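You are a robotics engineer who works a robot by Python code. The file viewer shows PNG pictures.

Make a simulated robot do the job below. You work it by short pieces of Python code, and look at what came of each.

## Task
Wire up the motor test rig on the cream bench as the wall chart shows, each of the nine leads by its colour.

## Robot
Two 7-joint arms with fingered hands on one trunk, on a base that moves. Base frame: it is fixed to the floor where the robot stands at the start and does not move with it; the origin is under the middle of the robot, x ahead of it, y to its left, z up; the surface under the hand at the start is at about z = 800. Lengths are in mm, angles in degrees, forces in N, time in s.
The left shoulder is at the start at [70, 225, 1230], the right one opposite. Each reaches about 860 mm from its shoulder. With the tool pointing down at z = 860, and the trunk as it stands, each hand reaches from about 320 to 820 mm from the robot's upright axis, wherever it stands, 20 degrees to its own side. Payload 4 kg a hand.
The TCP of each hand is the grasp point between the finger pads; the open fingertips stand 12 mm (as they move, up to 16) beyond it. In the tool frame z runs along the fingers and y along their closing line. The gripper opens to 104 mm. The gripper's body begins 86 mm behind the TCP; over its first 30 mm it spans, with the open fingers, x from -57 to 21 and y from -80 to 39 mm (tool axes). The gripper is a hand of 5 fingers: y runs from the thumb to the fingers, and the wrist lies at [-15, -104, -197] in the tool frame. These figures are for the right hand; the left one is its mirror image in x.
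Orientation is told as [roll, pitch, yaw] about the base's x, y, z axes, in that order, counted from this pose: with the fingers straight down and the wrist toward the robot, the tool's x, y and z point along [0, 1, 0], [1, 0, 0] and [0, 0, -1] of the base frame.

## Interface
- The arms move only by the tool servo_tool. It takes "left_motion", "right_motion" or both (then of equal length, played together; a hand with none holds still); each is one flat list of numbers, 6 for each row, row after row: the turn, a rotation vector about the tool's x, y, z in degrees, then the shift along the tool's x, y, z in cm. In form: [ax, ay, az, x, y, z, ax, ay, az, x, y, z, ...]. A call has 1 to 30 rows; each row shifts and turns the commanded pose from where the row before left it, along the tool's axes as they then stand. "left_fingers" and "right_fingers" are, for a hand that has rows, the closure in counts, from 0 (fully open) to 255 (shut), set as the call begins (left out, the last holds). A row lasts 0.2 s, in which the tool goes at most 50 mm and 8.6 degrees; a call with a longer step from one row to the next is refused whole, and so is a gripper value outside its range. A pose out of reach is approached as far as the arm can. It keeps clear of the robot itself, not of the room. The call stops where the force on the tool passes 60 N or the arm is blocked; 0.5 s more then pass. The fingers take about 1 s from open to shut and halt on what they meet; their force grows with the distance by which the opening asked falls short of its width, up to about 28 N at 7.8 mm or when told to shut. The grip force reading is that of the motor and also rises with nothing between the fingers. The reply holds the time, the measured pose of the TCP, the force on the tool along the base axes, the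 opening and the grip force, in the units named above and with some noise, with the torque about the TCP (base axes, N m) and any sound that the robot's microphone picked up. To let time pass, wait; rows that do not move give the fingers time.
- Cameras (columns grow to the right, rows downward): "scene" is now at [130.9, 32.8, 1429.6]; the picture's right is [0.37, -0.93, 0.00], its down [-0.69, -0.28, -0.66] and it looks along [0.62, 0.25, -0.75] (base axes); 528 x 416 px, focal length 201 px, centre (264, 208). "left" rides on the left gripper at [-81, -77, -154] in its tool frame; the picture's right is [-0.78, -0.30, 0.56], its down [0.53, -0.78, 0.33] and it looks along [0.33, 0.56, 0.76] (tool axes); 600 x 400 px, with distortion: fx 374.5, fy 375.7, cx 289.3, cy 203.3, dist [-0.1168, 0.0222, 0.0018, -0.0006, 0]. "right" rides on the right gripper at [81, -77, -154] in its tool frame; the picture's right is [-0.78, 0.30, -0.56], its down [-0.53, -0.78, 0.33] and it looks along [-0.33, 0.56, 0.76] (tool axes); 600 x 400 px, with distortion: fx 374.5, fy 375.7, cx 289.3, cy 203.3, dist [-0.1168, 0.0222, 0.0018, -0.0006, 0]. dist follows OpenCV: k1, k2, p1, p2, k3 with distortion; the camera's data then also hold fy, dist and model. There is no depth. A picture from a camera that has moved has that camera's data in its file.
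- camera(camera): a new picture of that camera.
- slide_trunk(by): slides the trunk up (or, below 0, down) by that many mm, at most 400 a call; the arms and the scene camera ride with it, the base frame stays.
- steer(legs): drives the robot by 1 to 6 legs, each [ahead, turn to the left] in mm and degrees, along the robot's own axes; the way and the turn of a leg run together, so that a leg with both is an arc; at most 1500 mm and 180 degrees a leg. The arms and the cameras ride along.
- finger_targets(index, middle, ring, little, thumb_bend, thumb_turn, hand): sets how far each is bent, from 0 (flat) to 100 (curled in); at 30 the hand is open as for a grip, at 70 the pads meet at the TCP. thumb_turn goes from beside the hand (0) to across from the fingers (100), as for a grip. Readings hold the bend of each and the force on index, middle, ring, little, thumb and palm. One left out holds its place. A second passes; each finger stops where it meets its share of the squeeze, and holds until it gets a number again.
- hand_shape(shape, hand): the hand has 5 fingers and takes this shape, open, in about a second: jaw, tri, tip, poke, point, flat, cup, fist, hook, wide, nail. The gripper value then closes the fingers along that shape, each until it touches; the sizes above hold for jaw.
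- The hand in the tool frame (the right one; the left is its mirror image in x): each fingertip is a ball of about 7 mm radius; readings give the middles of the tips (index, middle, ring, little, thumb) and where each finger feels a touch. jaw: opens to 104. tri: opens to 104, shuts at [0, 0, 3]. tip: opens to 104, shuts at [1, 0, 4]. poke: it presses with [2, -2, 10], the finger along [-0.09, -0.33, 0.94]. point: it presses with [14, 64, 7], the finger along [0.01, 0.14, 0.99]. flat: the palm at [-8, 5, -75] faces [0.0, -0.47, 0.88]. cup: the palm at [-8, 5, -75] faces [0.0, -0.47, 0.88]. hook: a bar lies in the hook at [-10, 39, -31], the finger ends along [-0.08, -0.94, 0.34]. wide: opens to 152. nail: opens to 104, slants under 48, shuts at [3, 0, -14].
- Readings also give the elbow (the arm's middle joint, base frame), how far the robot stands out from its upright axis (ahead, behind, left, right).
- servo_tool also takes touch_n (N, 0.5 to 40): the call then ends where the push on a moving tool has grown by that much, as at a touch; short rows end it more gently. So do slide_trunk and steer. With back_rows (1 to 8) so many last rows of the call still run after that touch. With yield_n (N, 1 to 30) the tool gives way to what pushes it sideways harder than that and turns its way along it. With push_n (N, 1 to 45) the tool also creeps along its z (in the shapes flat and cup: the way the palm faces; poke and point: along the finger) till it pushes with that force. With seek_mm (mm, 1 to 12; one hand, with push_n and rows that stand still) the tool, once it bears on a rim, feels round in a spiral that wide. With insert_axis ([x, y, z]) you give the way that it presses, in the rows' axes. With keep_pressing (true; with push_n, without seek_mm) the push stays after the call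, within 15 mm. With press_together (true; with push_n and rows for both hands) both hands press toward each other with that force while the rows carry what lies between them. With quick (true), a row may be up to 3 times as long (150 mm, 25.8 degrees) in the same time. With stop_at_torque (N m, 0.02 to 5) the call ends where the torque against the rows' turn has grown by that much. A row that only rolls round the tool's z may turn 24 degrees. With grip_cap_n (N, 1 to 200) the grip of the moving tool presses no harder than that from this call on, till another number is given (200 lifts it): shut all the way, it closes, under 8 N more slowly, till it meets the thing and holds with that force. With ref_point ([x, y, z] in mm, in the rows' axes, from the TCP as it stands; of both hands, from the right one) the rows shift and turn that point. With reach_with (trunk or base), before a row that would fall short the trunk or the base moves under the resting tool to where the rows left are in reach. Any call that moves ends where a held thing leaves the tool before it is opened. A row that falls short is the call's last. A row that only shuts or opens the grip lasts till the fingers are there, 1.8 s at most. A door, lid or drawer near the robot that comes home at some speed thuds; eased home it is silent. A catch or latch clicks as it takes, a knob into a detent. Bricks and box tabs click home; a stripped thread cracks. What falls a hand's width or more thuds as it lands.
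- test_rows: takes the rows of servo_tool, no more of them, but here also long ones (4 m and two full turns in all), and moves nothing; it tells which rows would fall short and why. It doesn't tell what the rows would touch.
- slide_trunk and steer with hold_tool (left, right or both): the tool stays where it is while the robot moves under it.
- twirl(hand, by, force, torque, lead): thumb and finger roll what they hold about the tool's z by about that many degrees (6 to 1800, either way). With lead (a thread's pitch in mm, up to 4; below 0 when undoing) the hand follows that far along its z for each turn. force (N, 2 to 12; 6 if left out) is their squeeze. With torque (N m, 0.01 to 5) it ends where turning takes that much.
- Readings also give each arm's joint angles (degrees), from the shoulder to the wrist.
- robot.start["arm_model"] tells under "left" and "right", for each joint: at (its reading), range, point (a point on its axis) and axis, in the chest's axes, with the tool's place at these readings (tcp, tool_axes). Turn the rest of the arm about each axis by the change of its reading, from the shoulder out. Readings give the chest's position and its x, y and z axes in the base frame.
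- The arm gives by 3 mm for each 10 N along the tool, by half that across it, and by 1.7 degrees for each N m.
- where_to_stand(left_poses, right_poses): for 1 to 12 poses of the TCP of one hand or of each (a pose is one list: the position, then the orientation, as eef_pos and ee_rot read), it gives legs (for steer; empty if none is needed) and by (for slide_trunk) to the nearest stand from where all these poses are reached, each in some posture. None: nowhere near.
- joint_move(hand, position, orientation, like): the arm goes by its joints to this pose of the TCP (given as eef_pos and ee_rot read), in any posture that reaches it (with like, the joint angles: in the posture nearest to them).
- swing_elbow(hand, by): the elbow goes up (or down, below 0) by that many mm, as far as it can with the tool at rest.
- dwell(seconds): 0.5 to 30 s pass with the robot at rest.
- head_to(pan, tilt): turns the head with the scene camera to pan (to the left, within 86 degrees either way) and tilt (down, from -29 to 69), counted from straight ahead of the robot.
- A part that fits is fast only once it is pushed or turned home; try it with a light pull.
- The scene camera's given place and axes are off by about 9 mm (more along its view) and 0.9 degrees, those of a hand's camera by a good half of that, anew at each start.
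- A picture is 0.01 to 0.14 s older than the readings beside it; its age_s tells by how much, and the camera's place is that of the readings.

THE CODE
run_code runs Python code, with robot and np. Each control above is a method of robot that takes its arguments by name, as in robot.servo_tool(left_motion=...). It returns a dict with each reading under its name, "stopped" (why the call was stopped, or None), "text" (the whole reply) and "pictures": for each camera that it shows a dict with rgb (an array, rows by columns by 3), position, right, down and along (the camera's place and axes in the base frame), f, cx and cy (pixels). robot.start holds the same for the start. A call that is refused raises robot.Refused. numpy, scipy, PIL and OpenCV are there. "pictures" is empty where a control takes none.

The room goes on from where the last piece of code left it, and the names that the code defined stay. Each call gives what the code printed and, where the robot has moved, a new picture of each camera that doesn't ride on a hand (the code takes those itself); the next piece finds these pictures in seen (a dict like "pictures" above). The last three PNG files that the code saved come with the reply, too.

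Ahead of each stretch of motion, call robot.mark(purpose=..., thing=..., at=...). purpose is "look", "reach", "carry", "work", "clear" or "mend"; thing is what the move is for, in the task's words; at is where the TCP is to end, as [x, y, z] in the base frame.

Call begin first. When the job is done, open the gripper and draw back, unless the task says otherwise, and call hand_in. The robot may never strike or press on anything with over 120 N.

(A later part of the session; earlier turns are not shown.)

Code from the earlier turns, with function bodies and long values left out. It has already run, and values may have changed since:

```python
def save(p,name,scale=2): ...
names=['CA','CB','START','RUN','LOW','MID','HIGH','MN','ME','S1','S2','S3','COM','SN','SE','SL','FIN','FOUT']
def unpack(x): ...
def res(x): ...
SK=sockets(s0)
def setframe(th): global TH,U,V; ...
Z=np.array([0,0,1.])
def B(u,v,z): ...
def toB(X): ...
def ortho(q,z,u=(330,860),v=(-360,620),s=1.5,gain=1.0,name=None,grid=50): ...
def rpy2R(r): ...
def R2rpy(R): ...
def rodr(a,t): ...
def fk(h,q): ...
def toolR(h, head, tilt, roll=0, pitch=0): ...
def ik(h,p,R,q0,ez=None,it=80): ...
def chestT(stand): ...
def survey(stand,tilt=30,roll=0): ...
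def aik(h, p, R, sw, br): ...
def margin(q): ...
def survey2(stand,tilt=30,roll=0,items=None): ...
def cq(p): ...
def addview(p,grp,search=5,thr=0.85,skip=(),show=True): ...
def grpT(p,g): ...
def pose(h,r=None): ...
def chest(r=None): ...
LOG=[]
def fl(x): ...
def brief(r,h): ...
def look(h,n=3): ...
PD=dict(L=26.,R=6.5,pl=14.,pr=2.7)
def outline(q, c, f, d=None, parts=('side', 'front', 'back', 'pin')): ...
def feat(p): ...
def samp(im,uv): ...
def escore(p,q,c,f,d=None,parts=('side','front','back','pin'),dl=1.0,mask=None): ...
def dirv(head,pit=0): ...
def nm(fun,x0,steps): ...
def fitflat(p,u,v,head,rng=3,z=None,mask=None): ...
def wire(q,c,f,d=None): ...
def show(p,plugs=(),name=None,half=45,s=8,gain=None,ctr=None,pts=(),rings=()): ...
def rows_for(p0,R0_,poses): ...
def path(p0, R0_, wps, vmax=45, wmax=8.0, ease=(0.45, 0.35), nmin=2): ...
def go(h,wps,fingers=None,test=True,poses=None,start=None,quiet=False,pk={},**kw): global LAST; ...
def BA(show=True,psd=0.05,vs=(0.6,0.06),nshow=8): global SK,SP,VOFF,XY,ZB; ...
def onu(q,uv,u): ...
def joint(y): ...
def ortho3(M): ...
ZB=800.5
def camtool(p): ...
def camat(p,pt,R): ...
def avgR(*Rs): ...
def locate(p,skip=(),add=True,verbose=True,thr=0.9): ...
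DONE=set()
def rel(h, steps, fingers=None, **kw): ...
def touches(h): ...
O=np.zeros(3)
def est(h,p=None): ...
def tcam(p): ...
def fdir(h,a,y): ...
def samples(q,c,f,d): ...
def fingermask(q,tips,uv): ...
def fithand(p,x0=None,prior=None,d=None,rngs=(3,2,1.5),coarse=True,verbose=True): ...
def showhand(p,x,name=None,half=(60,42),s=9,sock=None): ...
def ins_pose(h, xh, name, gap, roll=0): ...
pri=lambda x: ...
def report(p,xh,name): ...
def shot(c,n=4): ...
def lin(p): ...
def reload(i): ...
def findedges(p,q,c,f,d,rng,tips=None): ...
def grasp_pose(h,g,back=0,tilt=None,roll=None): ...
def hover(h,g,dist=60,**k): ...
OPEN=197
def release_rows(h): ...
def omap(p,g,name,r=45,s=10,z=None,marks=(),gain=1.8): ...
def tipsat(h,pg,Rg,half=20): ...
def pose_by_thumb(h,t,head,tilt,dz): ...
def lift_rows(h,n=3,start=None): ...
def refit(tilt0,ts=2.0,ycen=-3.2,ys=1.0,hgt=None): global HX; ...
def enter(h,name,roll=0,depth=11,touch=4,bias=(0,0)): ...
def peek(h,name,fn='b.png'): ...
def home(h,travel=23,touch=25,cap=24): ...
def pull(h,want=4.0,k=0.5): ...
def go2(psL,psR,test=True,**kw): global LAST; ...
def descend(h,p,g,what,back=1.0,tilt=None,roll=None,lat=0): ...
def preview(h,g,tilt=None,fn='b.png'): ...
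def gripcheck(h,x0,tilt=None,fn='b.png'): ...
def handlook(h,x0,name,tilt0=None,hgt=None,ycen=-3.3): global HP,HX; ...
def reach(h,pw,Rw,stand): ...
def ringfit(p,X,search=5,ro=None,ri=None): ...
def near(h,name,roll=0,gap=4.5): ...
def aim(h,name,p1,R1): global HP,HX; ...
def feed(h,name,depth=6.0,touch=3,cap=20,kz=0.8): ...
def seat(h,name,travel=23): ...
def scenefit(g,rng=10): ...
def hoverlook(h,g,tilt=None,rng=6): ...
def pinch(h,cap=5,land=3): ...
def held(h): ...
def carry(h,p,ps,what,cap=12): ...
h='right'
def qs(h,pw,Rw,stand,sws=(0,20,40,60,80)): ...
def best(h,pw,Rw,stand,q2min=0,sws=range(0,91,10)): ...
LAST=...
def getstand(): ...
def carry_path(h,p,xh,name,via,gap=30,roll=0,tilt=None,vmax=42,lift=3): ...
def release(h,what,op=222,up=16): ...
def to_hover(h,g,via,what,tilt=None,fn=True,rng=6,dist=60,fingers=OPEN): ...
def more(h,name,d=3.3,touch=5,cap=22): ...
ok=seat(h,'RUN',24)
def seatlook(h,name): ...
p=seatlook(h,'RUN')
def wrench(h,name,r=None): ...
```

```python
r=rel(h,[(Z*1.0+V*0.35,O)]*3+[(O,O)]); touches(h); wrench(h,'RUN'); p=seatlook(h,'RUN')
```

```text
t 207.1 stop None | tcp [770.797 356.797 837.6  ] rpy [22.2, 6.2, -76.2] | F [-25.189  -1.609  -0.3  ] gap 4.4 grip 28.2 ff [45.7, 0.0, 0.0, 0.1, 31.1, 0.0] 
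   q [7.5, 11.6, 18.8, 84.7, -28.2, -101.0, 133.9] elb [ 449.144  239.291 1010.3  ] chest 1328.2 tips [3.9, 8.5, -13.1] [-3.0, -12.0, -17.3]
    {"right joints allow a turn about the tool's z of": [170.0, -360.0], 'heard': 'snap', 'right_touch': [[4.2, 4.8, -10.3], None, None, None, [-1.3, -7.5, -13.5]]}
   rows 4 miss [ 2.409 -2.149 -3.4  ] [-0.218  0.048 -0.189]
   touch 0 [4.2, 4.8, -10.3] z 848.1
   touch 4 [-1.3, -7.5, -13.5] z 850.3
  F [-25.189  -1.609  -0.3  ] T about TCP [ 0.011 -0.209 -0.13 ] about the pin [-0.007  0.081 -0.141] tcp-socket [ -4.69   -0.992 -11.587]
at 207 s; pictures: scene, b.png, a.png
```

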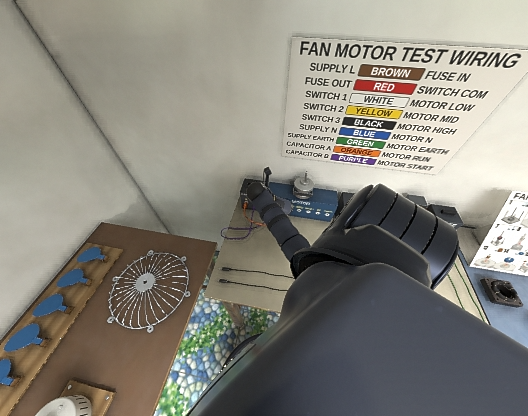

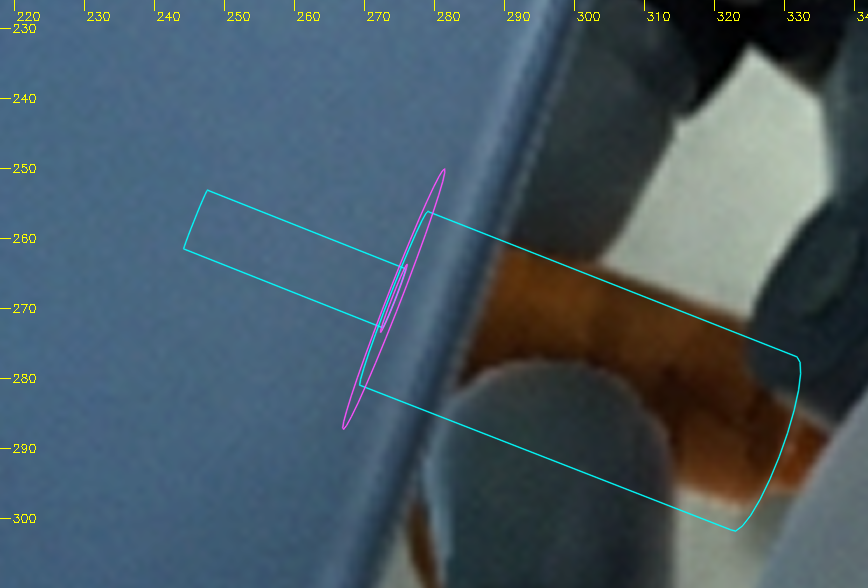

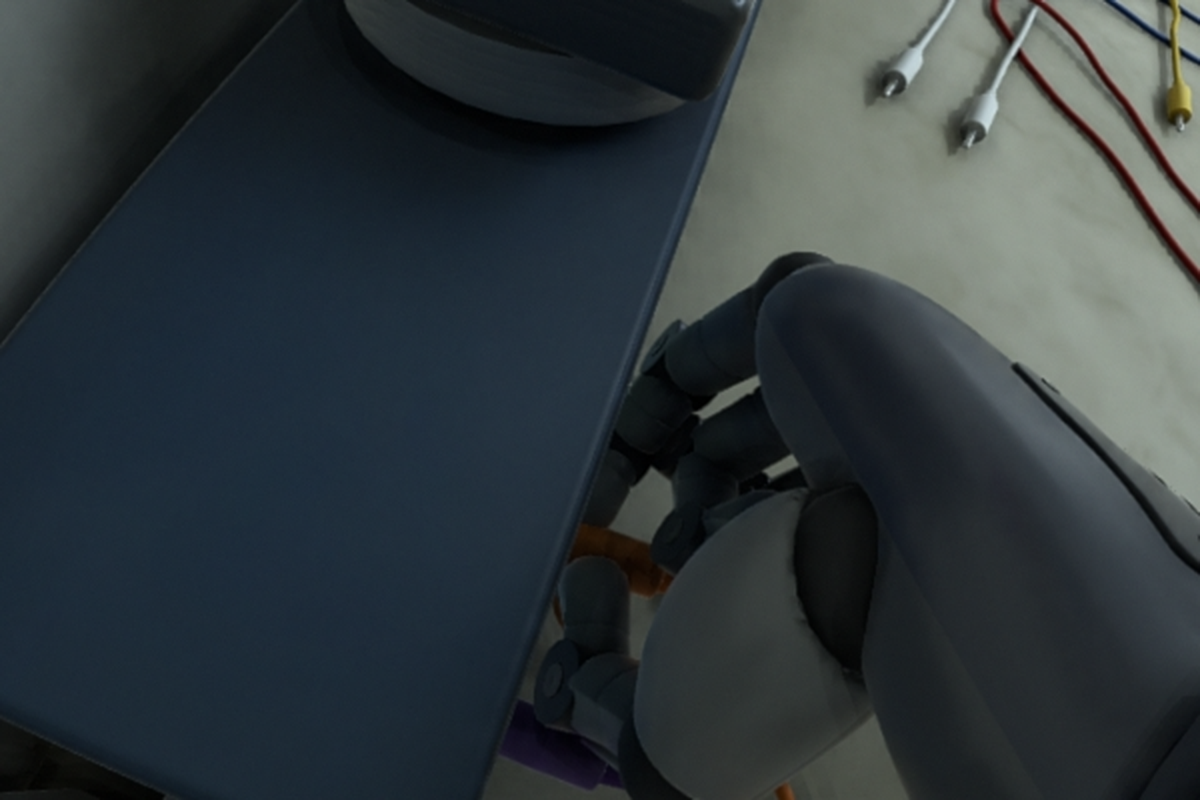

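```python
def home(h,travel=23,touch=27,cap=24,up=1.9):
    n=int(round((travel-2)/2.1))
    r=rel(h,[(U*0.6,O),(U*1.4+Z*up*0.1,O)]+[(U*2.1+Z*up*0.9/n,O)]*n,touch_n=touch,grip_cap_n=cap,fingers=255); touches(h); return r
def pull(h,want=4.0,k=0.6,down=1.9):
    F=-np.array(LAST[h+'_ft_force'])@U; d=(F+want)*k; n=max(1,int(np.ceil(d/4.5)))
    r=rel(h,[(-U*d/n-Z*down/n,O)]*n+[(O,O)]*2,grip_cap_n=24,fingers=255); return r
def seat(h,name,travel=23):
    r=home(h,travel); wrench(h,name); ok='snap' in str(r.get('heard'))
    if ok:
        r=pull(h,4.0,0.6); F=np.array(r[h+'_mean force'])@U; print('  pull %.1f N'%F)
    seatlook(h,name)
    if ok: DONE.add(name)
    return ok
r=pull(h,4.0,0.58,2.5); print('pull',np.array(r[h+'_mean force'])@U); touches(h); p=seatlook(h,'RUN'); DONE.add('RUN')
```

```text
t 208.4 stop None | tcp [769.498 358.656 837.1  ] rpy [22.8, 6.5, -76.0] | F [ 3.607 -2.521  3.8  ] gap 3.3 grip 24.3 ff [25.7, 0.0, 0.0, 0.0, 26.0, 0.0] 
   q [6.6, 10.8, 18.7, 86.5, -29.1, -101.1, 134.1] elb [ 443.781  239.665 1011.7  ] chest 1329.8 tips [3.9, 8.5, -13.1] [-0.8, -11.1, -15.3]
    {"right joints allow a turn about the tool's z of": [170.0, -360.0], 'left_mean force': [-0.37, -0.31, 0.23], 'right_mean force': [4.27, -1.25, 2.76], 'right_touch': [[4.6, 4.4, -9.8], None, None, None, [0.8, -7.8, -12.1]]}
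   rows 6 miss [15.631  1.858  2.   ] [ 0.434 -0.507  0.134]
pull 3.855143385803988
   touch 0 [4.6, 4.4, -9.8] z 847.3
   touch 4 [0.8, -7.8, -12.1] z 849.4
at 208 s; pictures: scene, b.png, a.png
```

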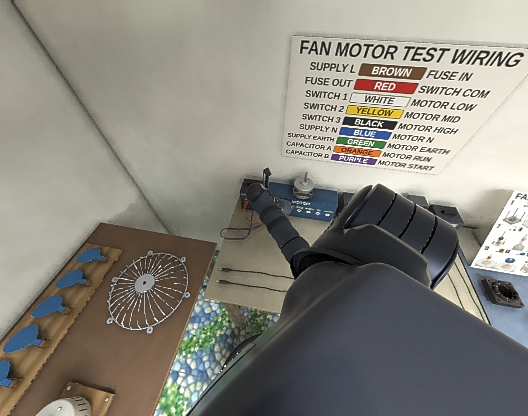

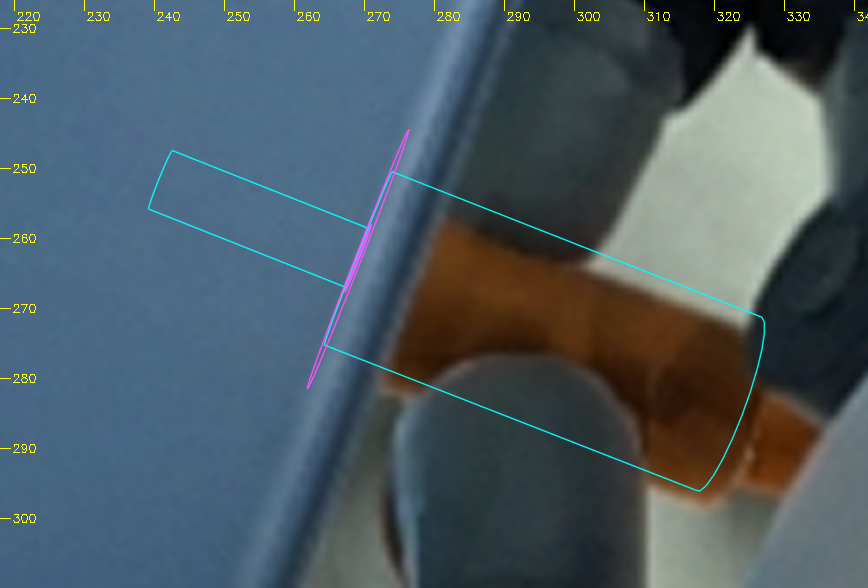

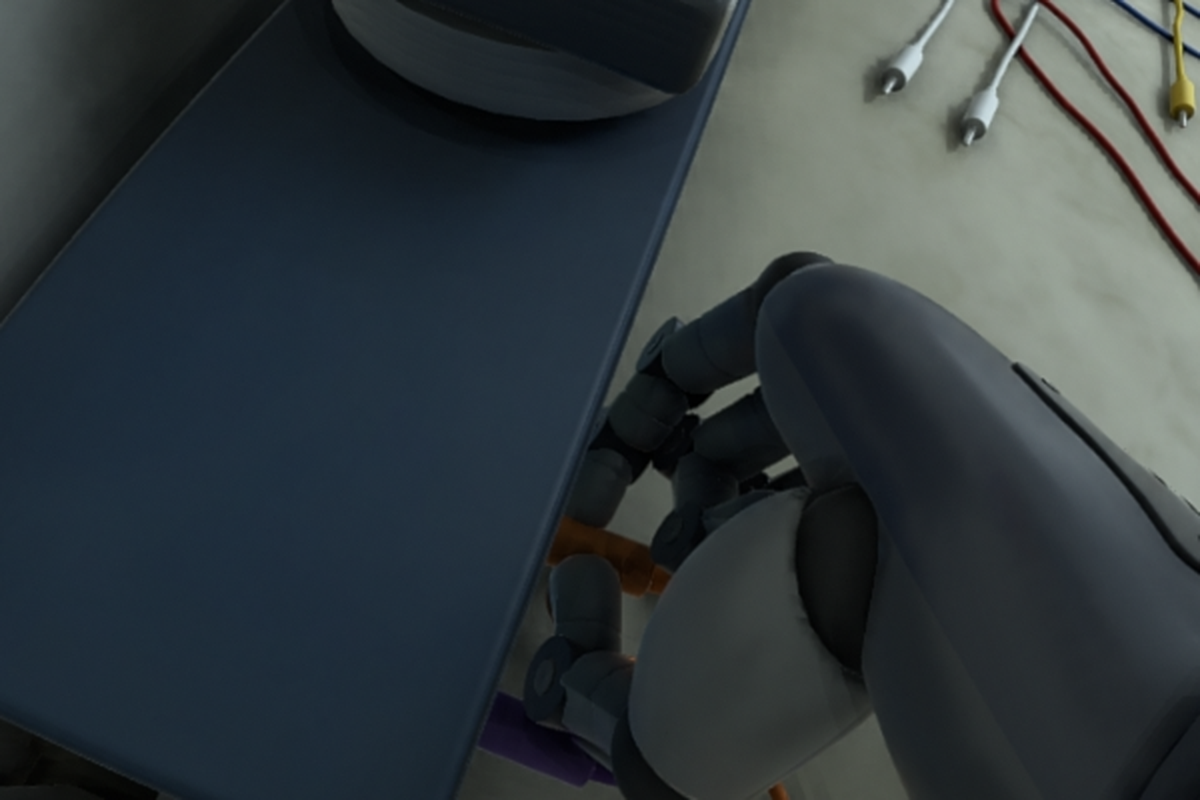

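```python
def pull(h,want=4.0,k=0.6,down=0.8):
    F=-np.array(LAST[h+'_ft_force'])@U; d=(F+want)*k; n=max(1,int(np.ceil(d/4.5)))
    r=rel(h,[(-U*d/n-Z*down/n,O)]*n+[(O,O)]*2,grip_cap_n=24,fingers=255); return r
np.set_printoptions(precision=2,suppress=True)
release(h,'orange lead at MOTOR RUN')
p=look(h); locate(p); save(p,'a.png',2)
X=np.array([4.5,-3.3,-12,22,0.])
T={'w1':grasp_pose(h,(690,63,75)),'w2':grasp_pose(h,(650,74,75)),'y1':grasp_pose(h,(516,-33,85)),'y2':grasp_pose(h,(472,-25,85)),'k1':grasp_pose(h,(479,517,92)),'k2':grasp_pose(h,(435,516,92)),
   'r1':grasp_pose(h,(482,153,137)),'r2':grasp_pose(h,(447,125,137)),'b1':grasp_pose(h,(672,-133,-3)),'g2':grasp_pose(h,(722,-332,2))}
for n_ in ('LOW','HIGH','ME','S1','COM','SN','FOUT'): T[n_]=ins_pose(h,X,n_,10,6)
for hd in (0,15,30,45,60):
    for zc in (1329,):
        print(hd,zc,{k:(lambda o:o and o[:2])(best(h,*v,(127,272,hd,zc),q2min=2)) for k,v in T.items()})
```

```text
t 209.7 stop None | tcp [762.59 358.17 851.7 ] rpy [22.7, 6.5, -75.8] | F [ 1.26  0.11 -0.3 ] gap 14.1 grip 0.1 ff [0.0, 0.1, 0.1, 0.1, 0.0, 0.0] 
   q [6.2, 10.5, 18.7, 89.7, -29.3, -103.4, 132.6] elb [ 442.28  236.02 1009.1 ] chest 1328.0 tips [2.8, 13.4, -12.2] [1.0, -16.8, -14.5]
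    {"right joints allow a turn about the tool's z of": [170.0, -360.0]}
   rows 4 miss [-4.45 -0.49 -1.4 ] [-0.02  0.1   0.21]
0 1329 {'w1': (64, 80), 'w2': (56, 90), 'y1': (44, 90), 'y2': (38, 90), 'k1': None, 'k2': None, 'r1': (46, 90), 'r2': (42, 90), 'b1': (41, 30), 'g2': (28, 90), 'LOW': None, 'HIGH': None, 'ME': (25, 50), 'S1': (27, 30), 'COM': (34, 60), 'SN': (40, 60), 'FOUT': (41, 90)}
15 1329 {'w1': (54, 90), 'w2': (47, 90), 'y1': (32, 50), 'y2': (26, 50), 'k1': None, 'k2': None, 'r1': (39, 90), 'r2': (36, 90), 'b1': (42, 30), 'g2': (45, 90), 'LOW': (5, 70), 'HIGH': (18, 20), 'ME': (23, 10), 'S1': (27, 10), 'COM': (33, 20), 'SN': (40, 20), 'FOUT': (55, 80)}
30 1329 {'w1': (41, 50), 'w2': (36, 50), 'y1': (20, 70), 'y2': (9, 90), 'k1': (37, 60), 'k2': (34, 40), 'r1': (29, 50), 'r2': (23, 60), 'b1': (43, 50), 'g2': (48, 70), 'LOW': (12, 20), 'HIGH': (16, 10), 'ME': (21, 10), 'S1': (27, 10), 'COM': (35, 20), 'SN': (41, 70), 'FOUT': (57, 30)}
45 1329 {'w1': (32, 50), 'w2': (25, 60), 'y1': None, 'y2': None, 'k1': (40, 20), 'k2': (36, 20), 'r1': (18, 70), 'r2': (9, 90), 'b1': (35, 50), 'g2': (42, 40), 'LOW': (12, 10), 'HIGH': (17, 10), 'ME': (24, 10), 'S1': (28, 20), 'COM': (37, 40), 'SN': (42, 40), 'FOUT': (54, 10)}
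60 1329 {'w1': (20, 70), 'w2': (9, 90), 'y1': None, 'y2': None, 'k1': (37, 30), 'k2': (37, 10), 'r1': None, 'r2': None, 'b1': (27, 60), 'g2': (17, 90), 'LOW': (14, 10), 'HIGH': (21, 10), 'ME': (26, 20), 'S1': (30, 40), 'COM': (32, 50), 'SN': (34, 40), 'FOUT': (38, 20)}
at 210 s; pictures: scene, a.png
```

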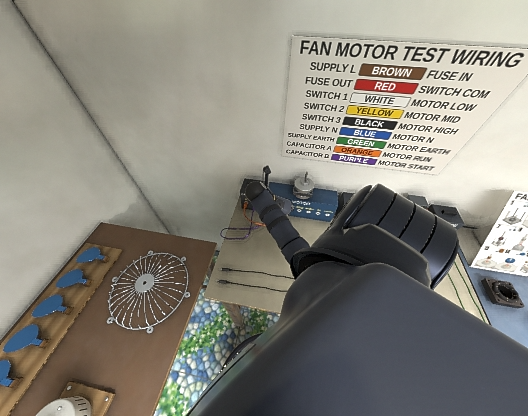

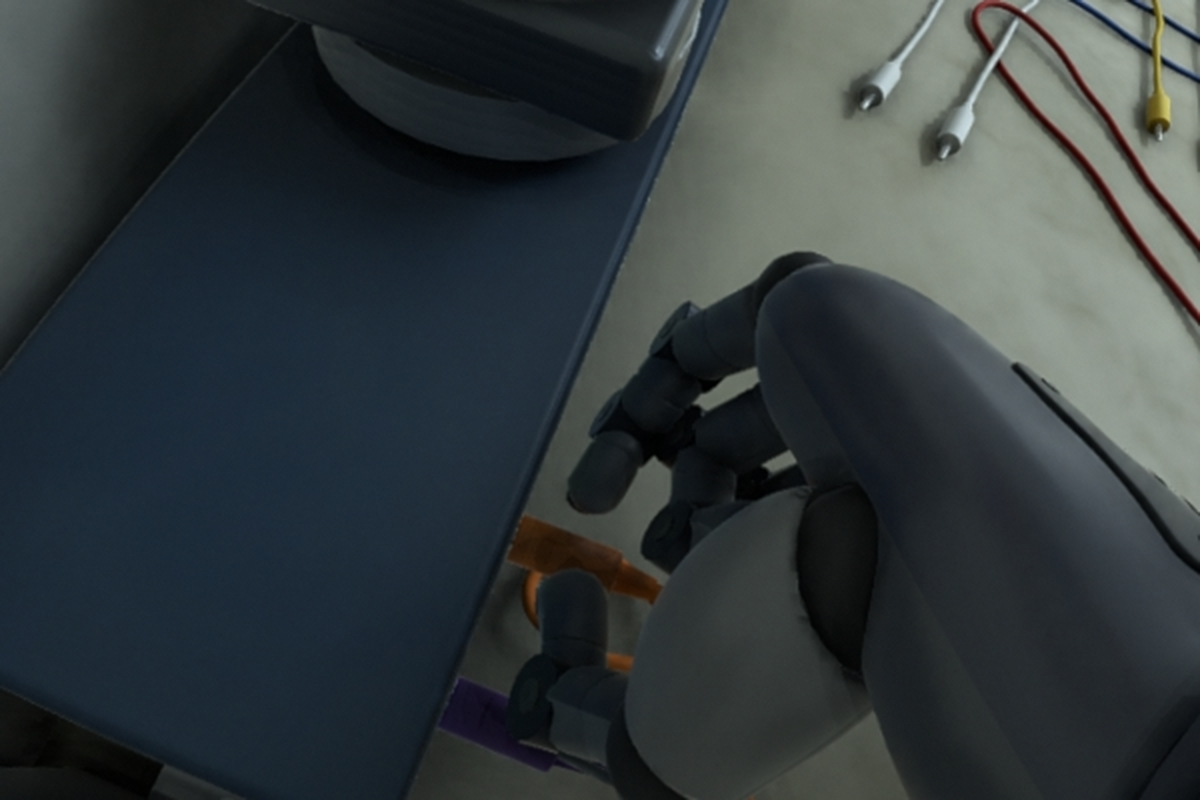

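```python
st=getstand(); dh=26-st[2]; g=(650,74,75)
ph,Rh=hover(h,g,60); ph=ph+Z*(893-ph[2])
c=B(st[0],st[1],0); Rz=rodr(Z,np.radians(-dh)); p1=c+Rz@(ph-c); R1=Rz@Rh; print(dh,toB(p1))
robot.mark(purpose='reach',thing='white lead, first plug',at=fl(grasp_pose(h,g)[0]))
r=go(h,[(B(720,362,885),toolR(h,10,22,4)),(p1,R1)],pk=dict(ease=(0.45,0.35)),fingers=OPEN)
if r is not None:
    LAST=robot.steer(legs=[[0,float(dh)]]); brief(LAST,h); print(getstand())
    p,g=hoverlook(h,g); save(p,'b.png',2)
```

```text
-34.656537006708405 [676.76 388.69 893.  ]
t 213.4 stop None | tcp [680.62 387.62 891.3 ] rpy [21.8, 0.3, 33.3] | F [ 0.02  0.51 -0.6 ] gap 24.1 grip 0.1 ff [0.0, 0.0, 0.1, 0.0, 0.1, 0.0] 
   q [-41.9, 50.7, 11.9, 117.8, 16.8, -41.4, 79.7] elb [ 520.04  -14.88 1165.5 ] chest 1329.6 tips [3.3, 19.0, -14.3] [2.1, -19.1, -14.6]
    {"right joints allow a turn about the tool's z of": [120.0, -330.0]}
   rows 16 miss [ 3.86 -1.07 -1.7 ] [-0.33  0.14  0.01]
t 215.6 stop None | tcp [645.09  48.03 893.2 ] rpy [21.8, 0.4, -2.3] | F [-1.    0.96  0.4 ] gap 24.1 grip 0.1 ff [0.1, 0.1, 0.0, 0.1, 0.1, 0.0] 
   q [-41.6, 50.6, 11.8, 117.8, 16.7, -41.6, 79.7] elb [ 284.54 -186.61 1163.4 ] chest 1329.6 tips [3.3, 19.0, -14.3] [2.1, -19.1, -14.6]
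(np.float64(125.9709209402068), np.float64(271.66445677982273), np.float64(25.300796331234896), np.float64(1329.6))
  rings ['MN', 'ME', 'S1', 'S2', 'S3'] shift [-0.16  0.06 -0.03] rot [-0.02 -0.    0.03] res 0.1
  plug [648.04  74.07  76.63] 2.76
at 216 s; pictures: scene, a.png, b.png
```

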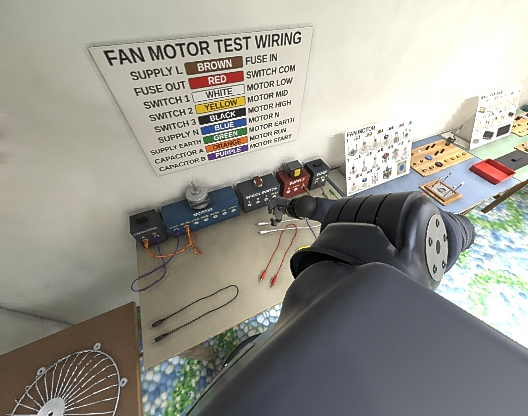

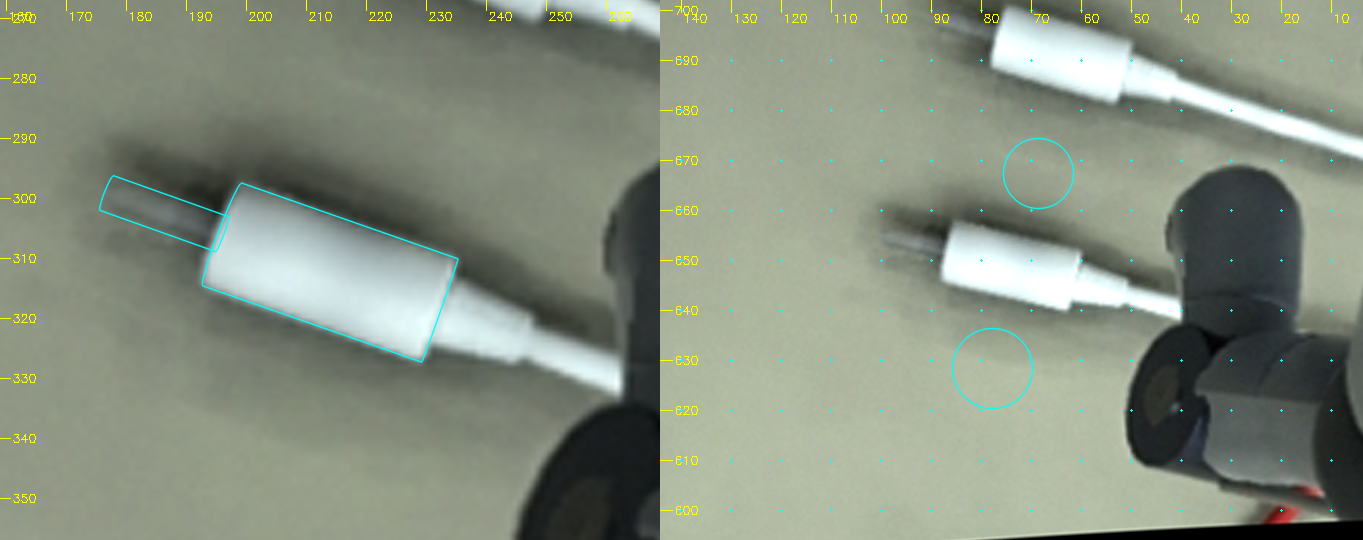

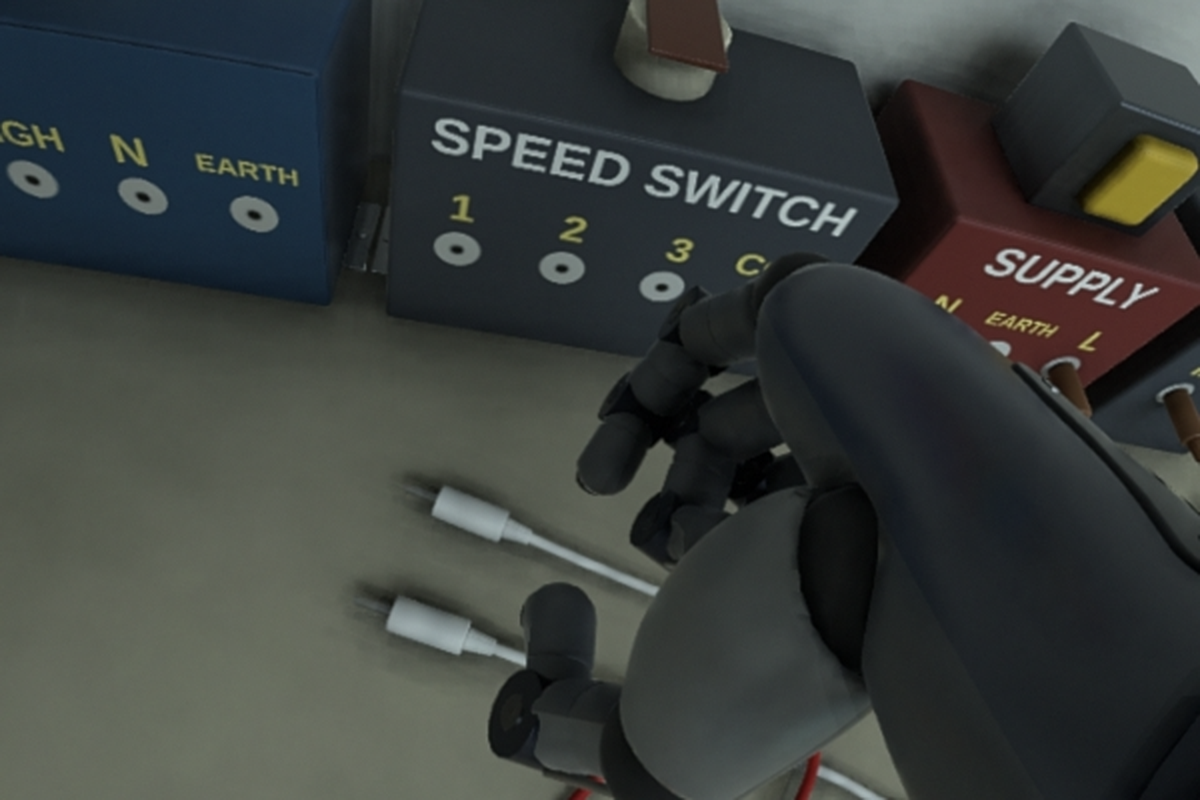

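```python
pg,Rg=descend(h,p,g,'white lead, first plug',back=2.0)
p,xh=preview(h,g)
sc=shot('scene',4); ortho(cq(sc),ZB+4,u=(380,800),v=(-200,620),s=1.6,name='a.png');
```

```text
t 217.6 stop None | tcp [650.28  74.96 795.7 ] rpy [21.9, -0.1, 0.1] | F [-0.26 -0.66  0.7 ] gap 24.0 grip 0.1 ff [0.2, 0.1, 0.0, 0.0, 0.0, 0.1] 
   q [-28.2, 40.4, -2.1, 101.2, 8.1, -32.3, 74.6] elb [ 282.85 -136.3  1097.1 ] chest 1329.5 tips [3.3, 19.0, -14.3] [2.1, -19.1, -14.6]
    {"right joints allow a turn about the tool's z of": [120.0, -320.0]}
   rows 8 miss [ 1.44  0.13 -1.37] [-0.1  -0.1  -0.16]
  rings ['S1', 'S2', 'S3', 'COM', 'SN'] shift [-0.58 -0.33  0.13] rot [-0.01 -0.01 -0.02] res 0.17
  in hand [ 3.   -0.79 -9.82 21.84 -0.33  0.01 -0.42] sd [0.15 0.14 0.26 0.87 0.5 ] n [40, 15, 7, 16] tip [27.51 -0.94  0.  ]
  plug from pinch centre: along 2.0, side(+index) -0.2, tips above touch 0.5
at 218 s; pictures: scene, b.png, a.png
```

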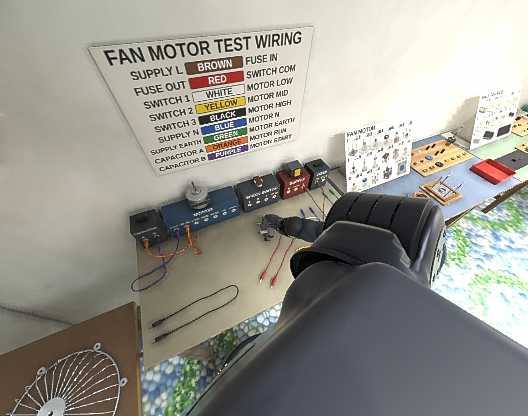

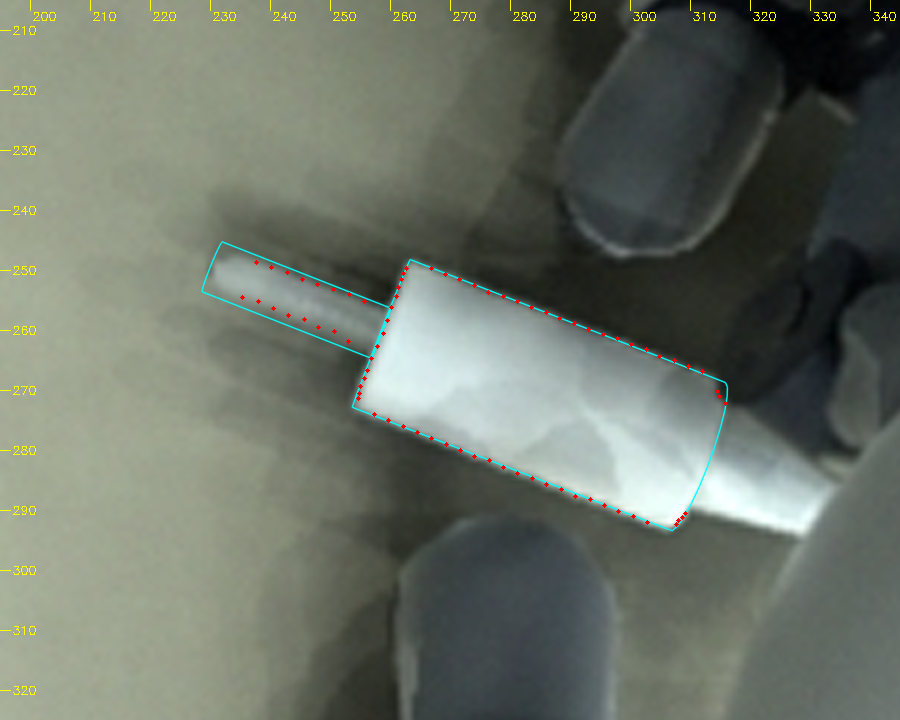

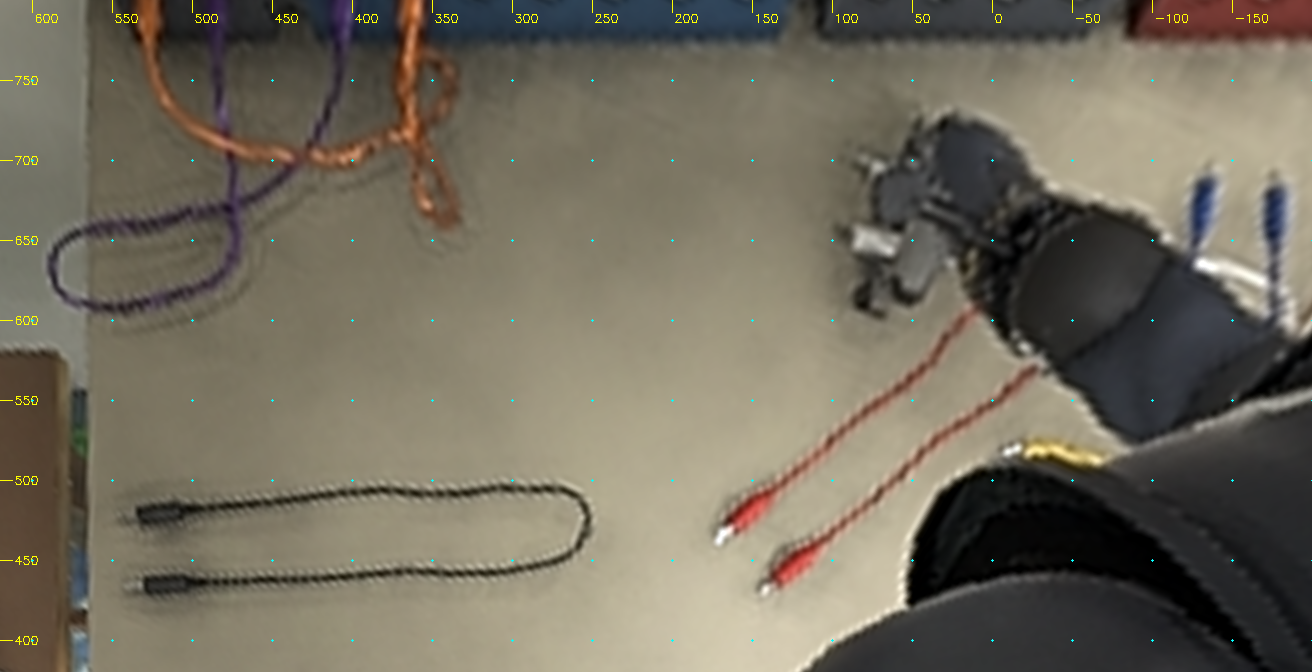

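```python
pinch(h,land=2); p,xh,HG=gripcheck(h,[3,-3,-11,22,0]); print(held(h))
ps=carry_path(h,p,xh,'LOW',[(658,150,850,62),(672,265,856,22,4)],roll=6)
```

```text
landed z 793.5 F -0.9
   touch 4 [-2.1, -22.0, -6.8] z 799.0
t 220.7 stop None | tcp [649.95  73.6  793.3 ] rpy [22.0, -0.2, 0.0] | F [ 0.25 -0.68  3.1 ] gap 6.6 grip 5.3 ff [6.0, 0.0, 0.1, 0.0, 6.6, 0.0] 
   q [-28.0, 40.2, -2.2, 100.6, 8.0, -31.8, 74.5] elb [ 285.72 -138.44 1095.3 ] chest 1329.6 tips [4.2, 9.6, -13.9] [3.3, -13.1, -15.7]
    {"right joints allow a turn about the tool's z of": [220.0, -320.0], 'right_touch': [[2.9, 5.0, -12.8], None, None, None, [1.8, -8.2, -13.0]]}
   touch 0 [2.9, 5.0, -12.8] z 806.3
   touch 4 [1.8, -8.2, -13.0] z 806.0
  rings ['S2', 'S3', 'COM'] shift [-0.38 -0.13  0.04] rot [-0.01 -0.01 -0.01] res 0.17
  in hand [  5.14  -2.77 -12.56  20.89  -1.81  -0.05  -0.5 ] sd [0.58 0.51 0.99 2.11 1.05] n [25, 15, 8, 16] tip [29.8  -3.61 -3.15]
  axis over bench 6.4 height over TCP if on bench 13.1
True
16 every row is in reach
at 221 s; pictures: scene, b.png
```

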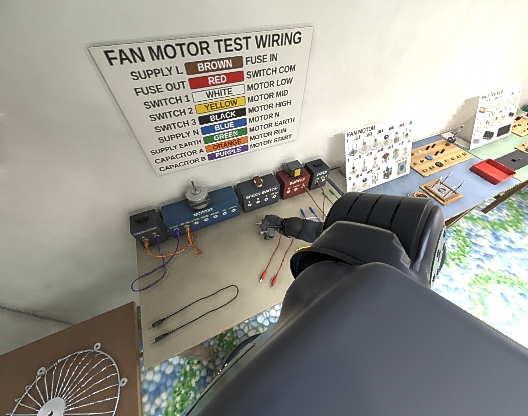

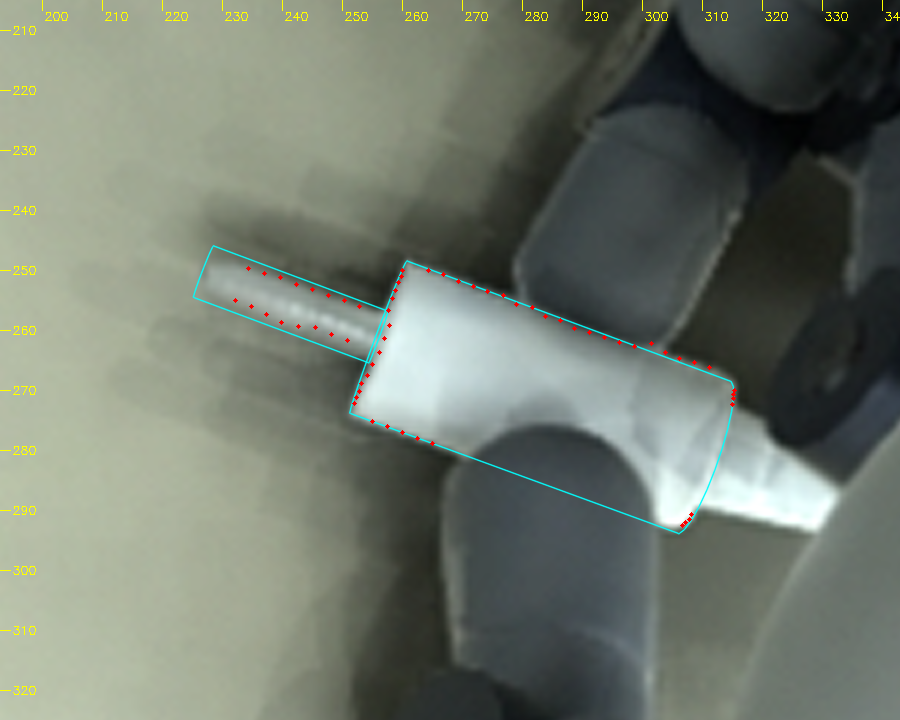

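```python
ps=carry_path(h,p,xh,'LOW',[(658,150,850,62),(672,265,856,22,4)],roll=6,vmax=32)
carry(h,p,ps,'white lead to MOTOR LOW')
p,xh=handlook(h,xh,'LOW',hgt=HG-0.3)
sc=shot('scene',4); ortho(cq(sc),ZB+4,u=(380,800),v=(-360,460),s=1.6,name='b.png');
```

```text
17 every row is in reach
t 224.5 stop None | tcp [717.44 318.39 834.1 ] rpy [21.3, 5.9, -77.8] | F [-0.26 -1.07 -1.2 ] gap 4.5 grip 11.6 ff [10.6, 0.0, 0.0, 0.0, 10.2, 0.1] 
   q [25.3, -1.0, -24.0, 66.9, -25.9, -102.2, 143.3] elb [ 422.2   177.81 1037.5 ] chest 1329.2 tips [5.1, 7.8, -12.8] [3.3, -13.0, -14.8]
    {"right joints allow a turn about the tool's z of": [50.0, -360.0], 'right_touch': [[3.8, 2.8, -12.2], None, None, None, [3.6, -7.3, -11.9]]}
   rows 17 miss [-1.49  1.95 -1.3 ] [-0.2   0.48  0.44]
   touch 0 [3.8, 2.8, -12.2] z 846.5
   touch 4 [3.6, -7.3, -11.9] z 847.2
  rings ['LOW', 'MID', 'HIGH', 'MN'] shift [ 0.04  0.04 -0.33] rot [ 0.01  0.01 -0.01] res 0.2
  in hand [ -1.47  -2.08 -11.4   20.37  -4.58   0.06  -0.21] sd [1.02 0.86 1.61 2.79 1.27] n [22, 12, 4, 11] tip [23.2  -4.19 -2.24]
  in hand [ -0.51  -3.03 -13.31  19.32  -5.29   0.02  -0.21] sd [0.37 0.34 0.64 1.49 0.71] n [22, 13, 4, 14] tip [24.29 -5.47 -4.61]
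  tip-socket (u,v,z) [-36.93   4.1   -2.28] yaw 3.6 pitch 2.5
at 225 s; pictures: scene, a.png, b.png
```

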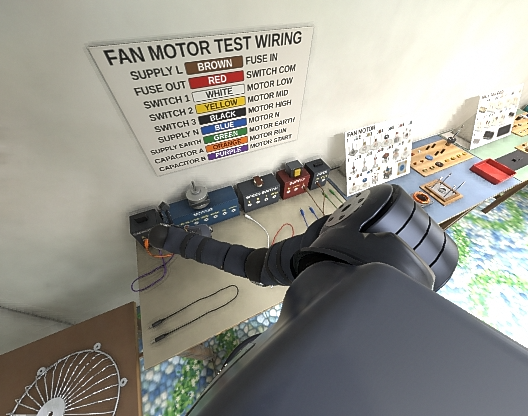

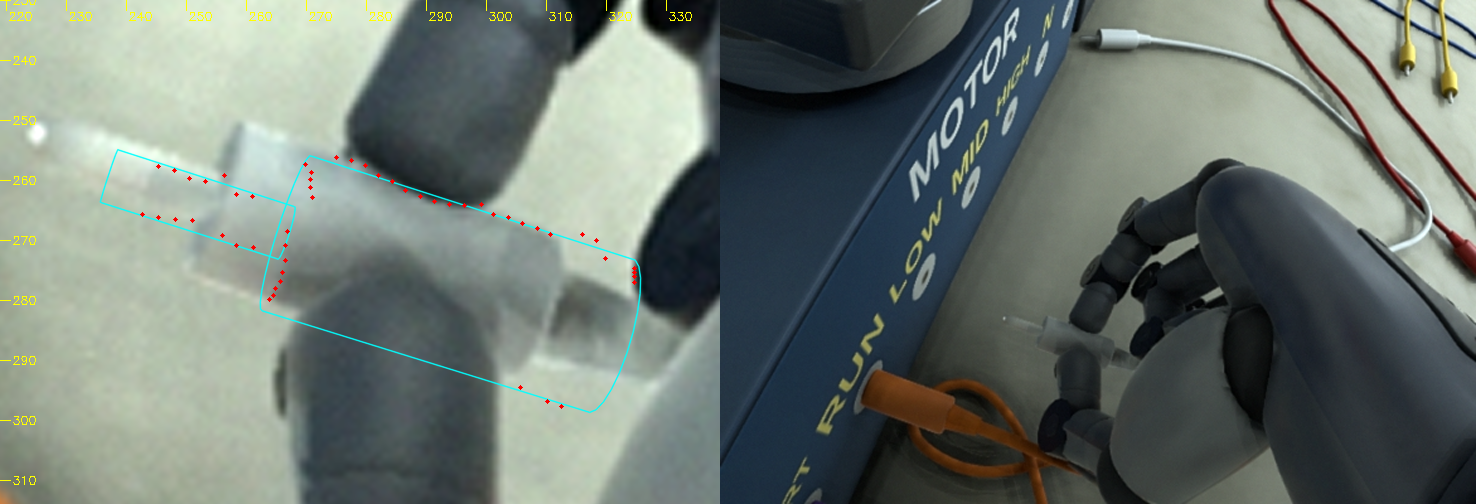

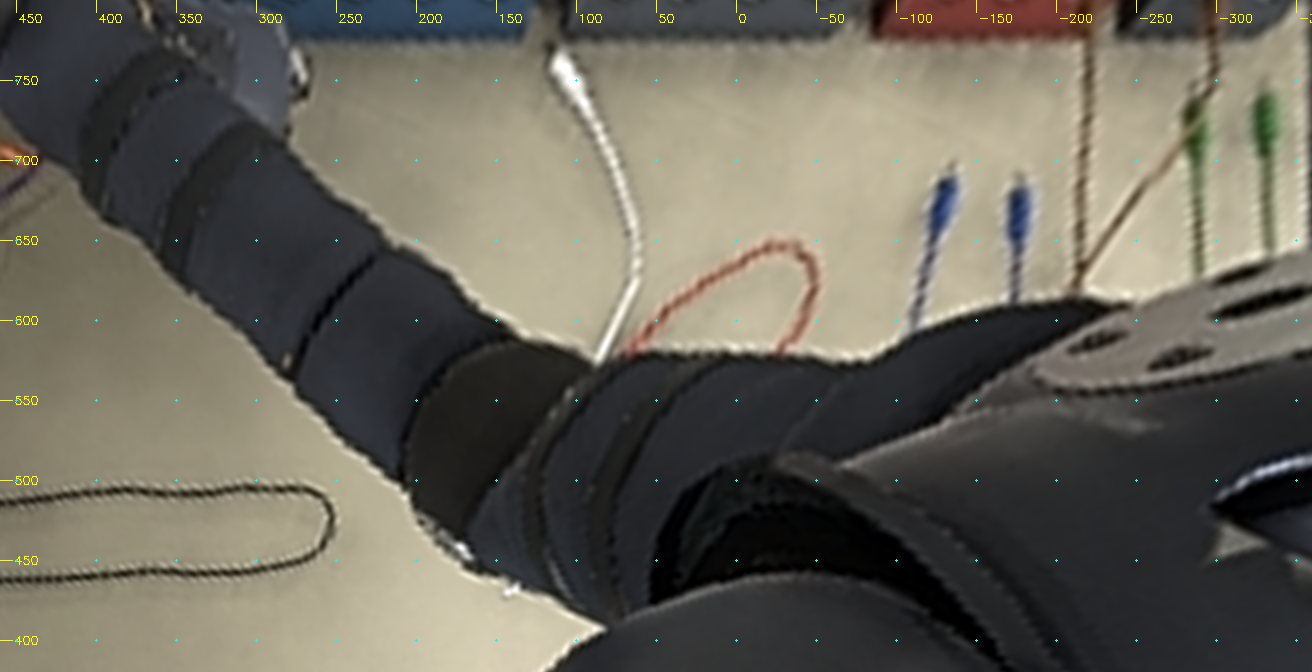

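```python
HX=np.array([6.0,-3.3,-12,22,-1.]); HX=refit(22,hgt=HG-0.3,ycen=-3.3,ys=1.5); HX=refit(22,hgt=HG-0.3,ycen=-3.3,ys=1.5); report(HP,HX,'LOW'); showhand(HP,HX,'a.png',s=8)
save(HP,'b.png',2)
```

```text
in hand [  5.63  -3.05 -11.32  21.64  -1.11  -0.11  -0.28] sd [0.31 0.29 0.56 1.53 0.8 ] n [20, 15, 6, 9] tip [30.16 -3.56 -1.58]
  in hand [  5.66  -3.13 -11.43  21.47  -1.24  -0.14  -0.3 ] sd [0.32 0.29 0.58 1.56 0.82] n [22, 13, 5, 10] tip [30.22 -3.7  -1.77]
  tip-socket (u,v,z) [-30.42   2.23  -2.95] yaw -0.2 pitch -0.0
at 225 s; pictures: a.png, b.png
```

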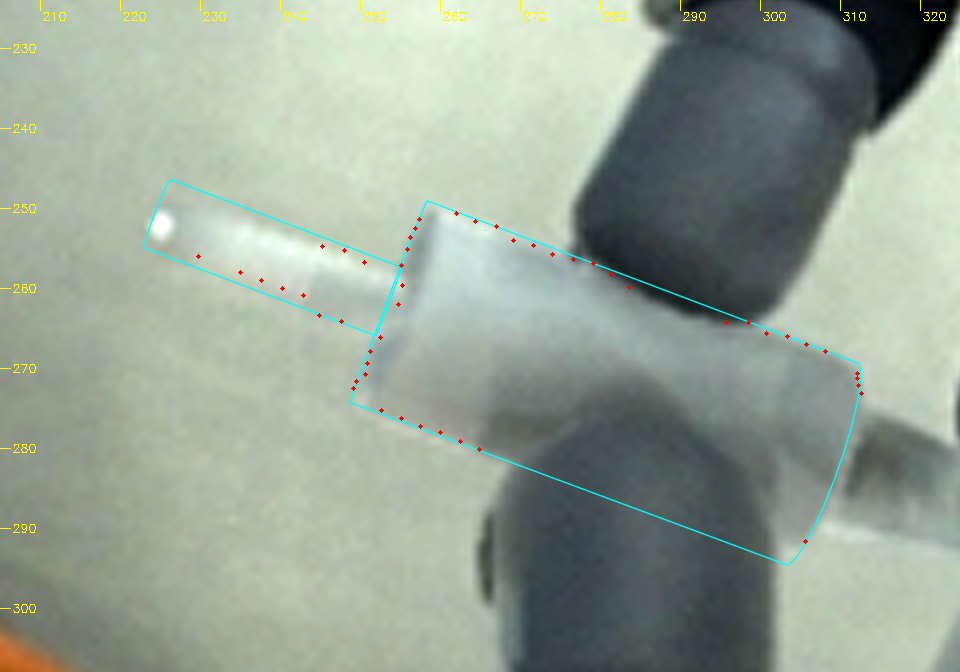

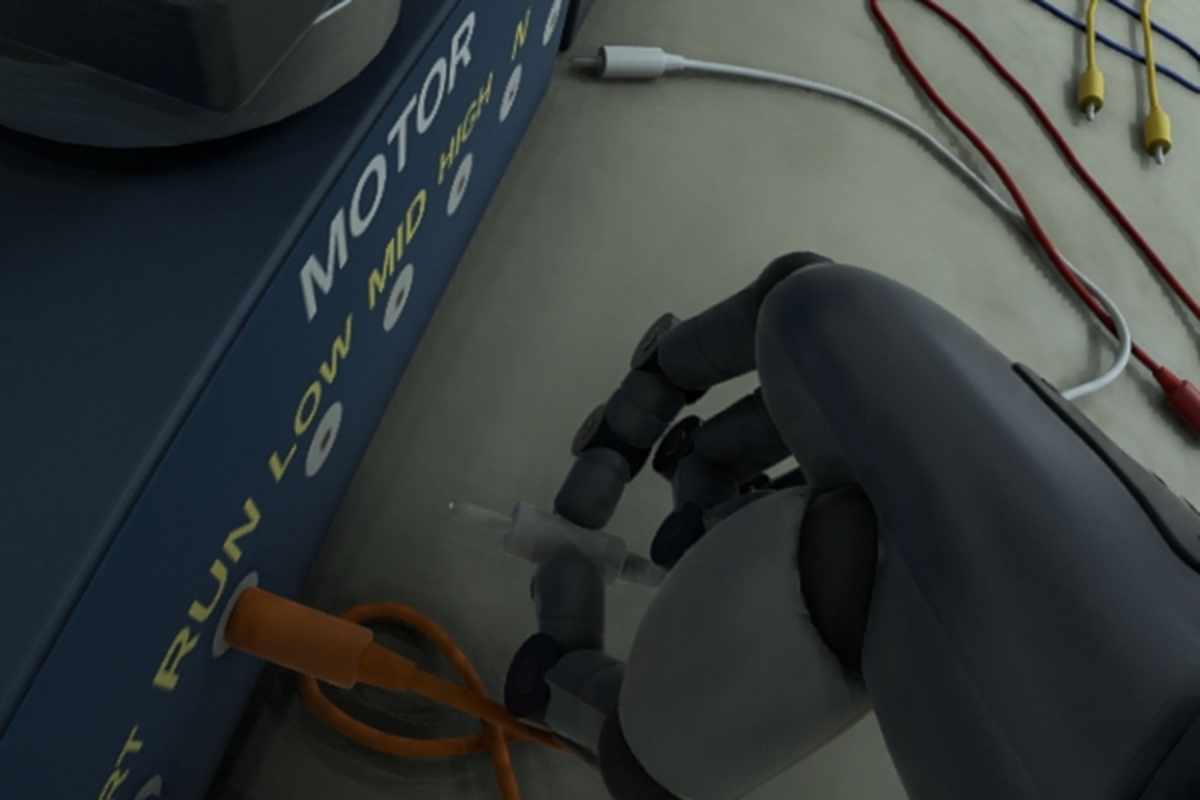

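```python
robot.mark(purpose='work',thing='white lead into MOTOR LOW',at=fl(ins_pose(h,HX,'LOW',-13.6,6)[0]))
d=near(h,'LOW',roll=6); brief(LAST,h); save(HP,'a.png',2)
```

```text
readings-commanded [-1.17 -0.87  1.13] ring (array([0.69, 1.32]), np.float64(0.86)) shift [ 0.45 -0.36  0.16]
  in hand [  5.62  -3.24 -11.38  21.28  -2.79  -0.16  -0.13] sd [0.15 0.16 0.26 0.66 0.51] n [24, 9, 6, 16] tip [30.19 -4.52 -1.81]
  tip-socket (u,v,z) [-4.76 -0.13  0.93] yaw 1.4 pitch 0.3
t 226.1 stop None | tcp [742.62 315.27 837.5 ] rpy [21.2, 6.0, -77.8] | F [-0.14 -0.58 -0.2 ] gap 4.4 grip 12.4 ff [10.7, 0.0, 0.1, 0.0, 9.9, 0.0] 
   q [28.8, -0.7, -22.6, 62.1, -25.1, -99.9, 142.2] elb [ 439.17  185.01 1047.8 ] chest 1329.2 tips [5.1, 7.8, -12.8] [3.3, -13.0, -14.8]
    {"right joints allow a turn about the tool's z of": [60.0, -360.0], 'right_touch': [[3.4, 3.3, -10.8], None, None, None, [2.9, -7.3, -12.6]]}
at 226 s; pictures: scene, b.png, a.png
```

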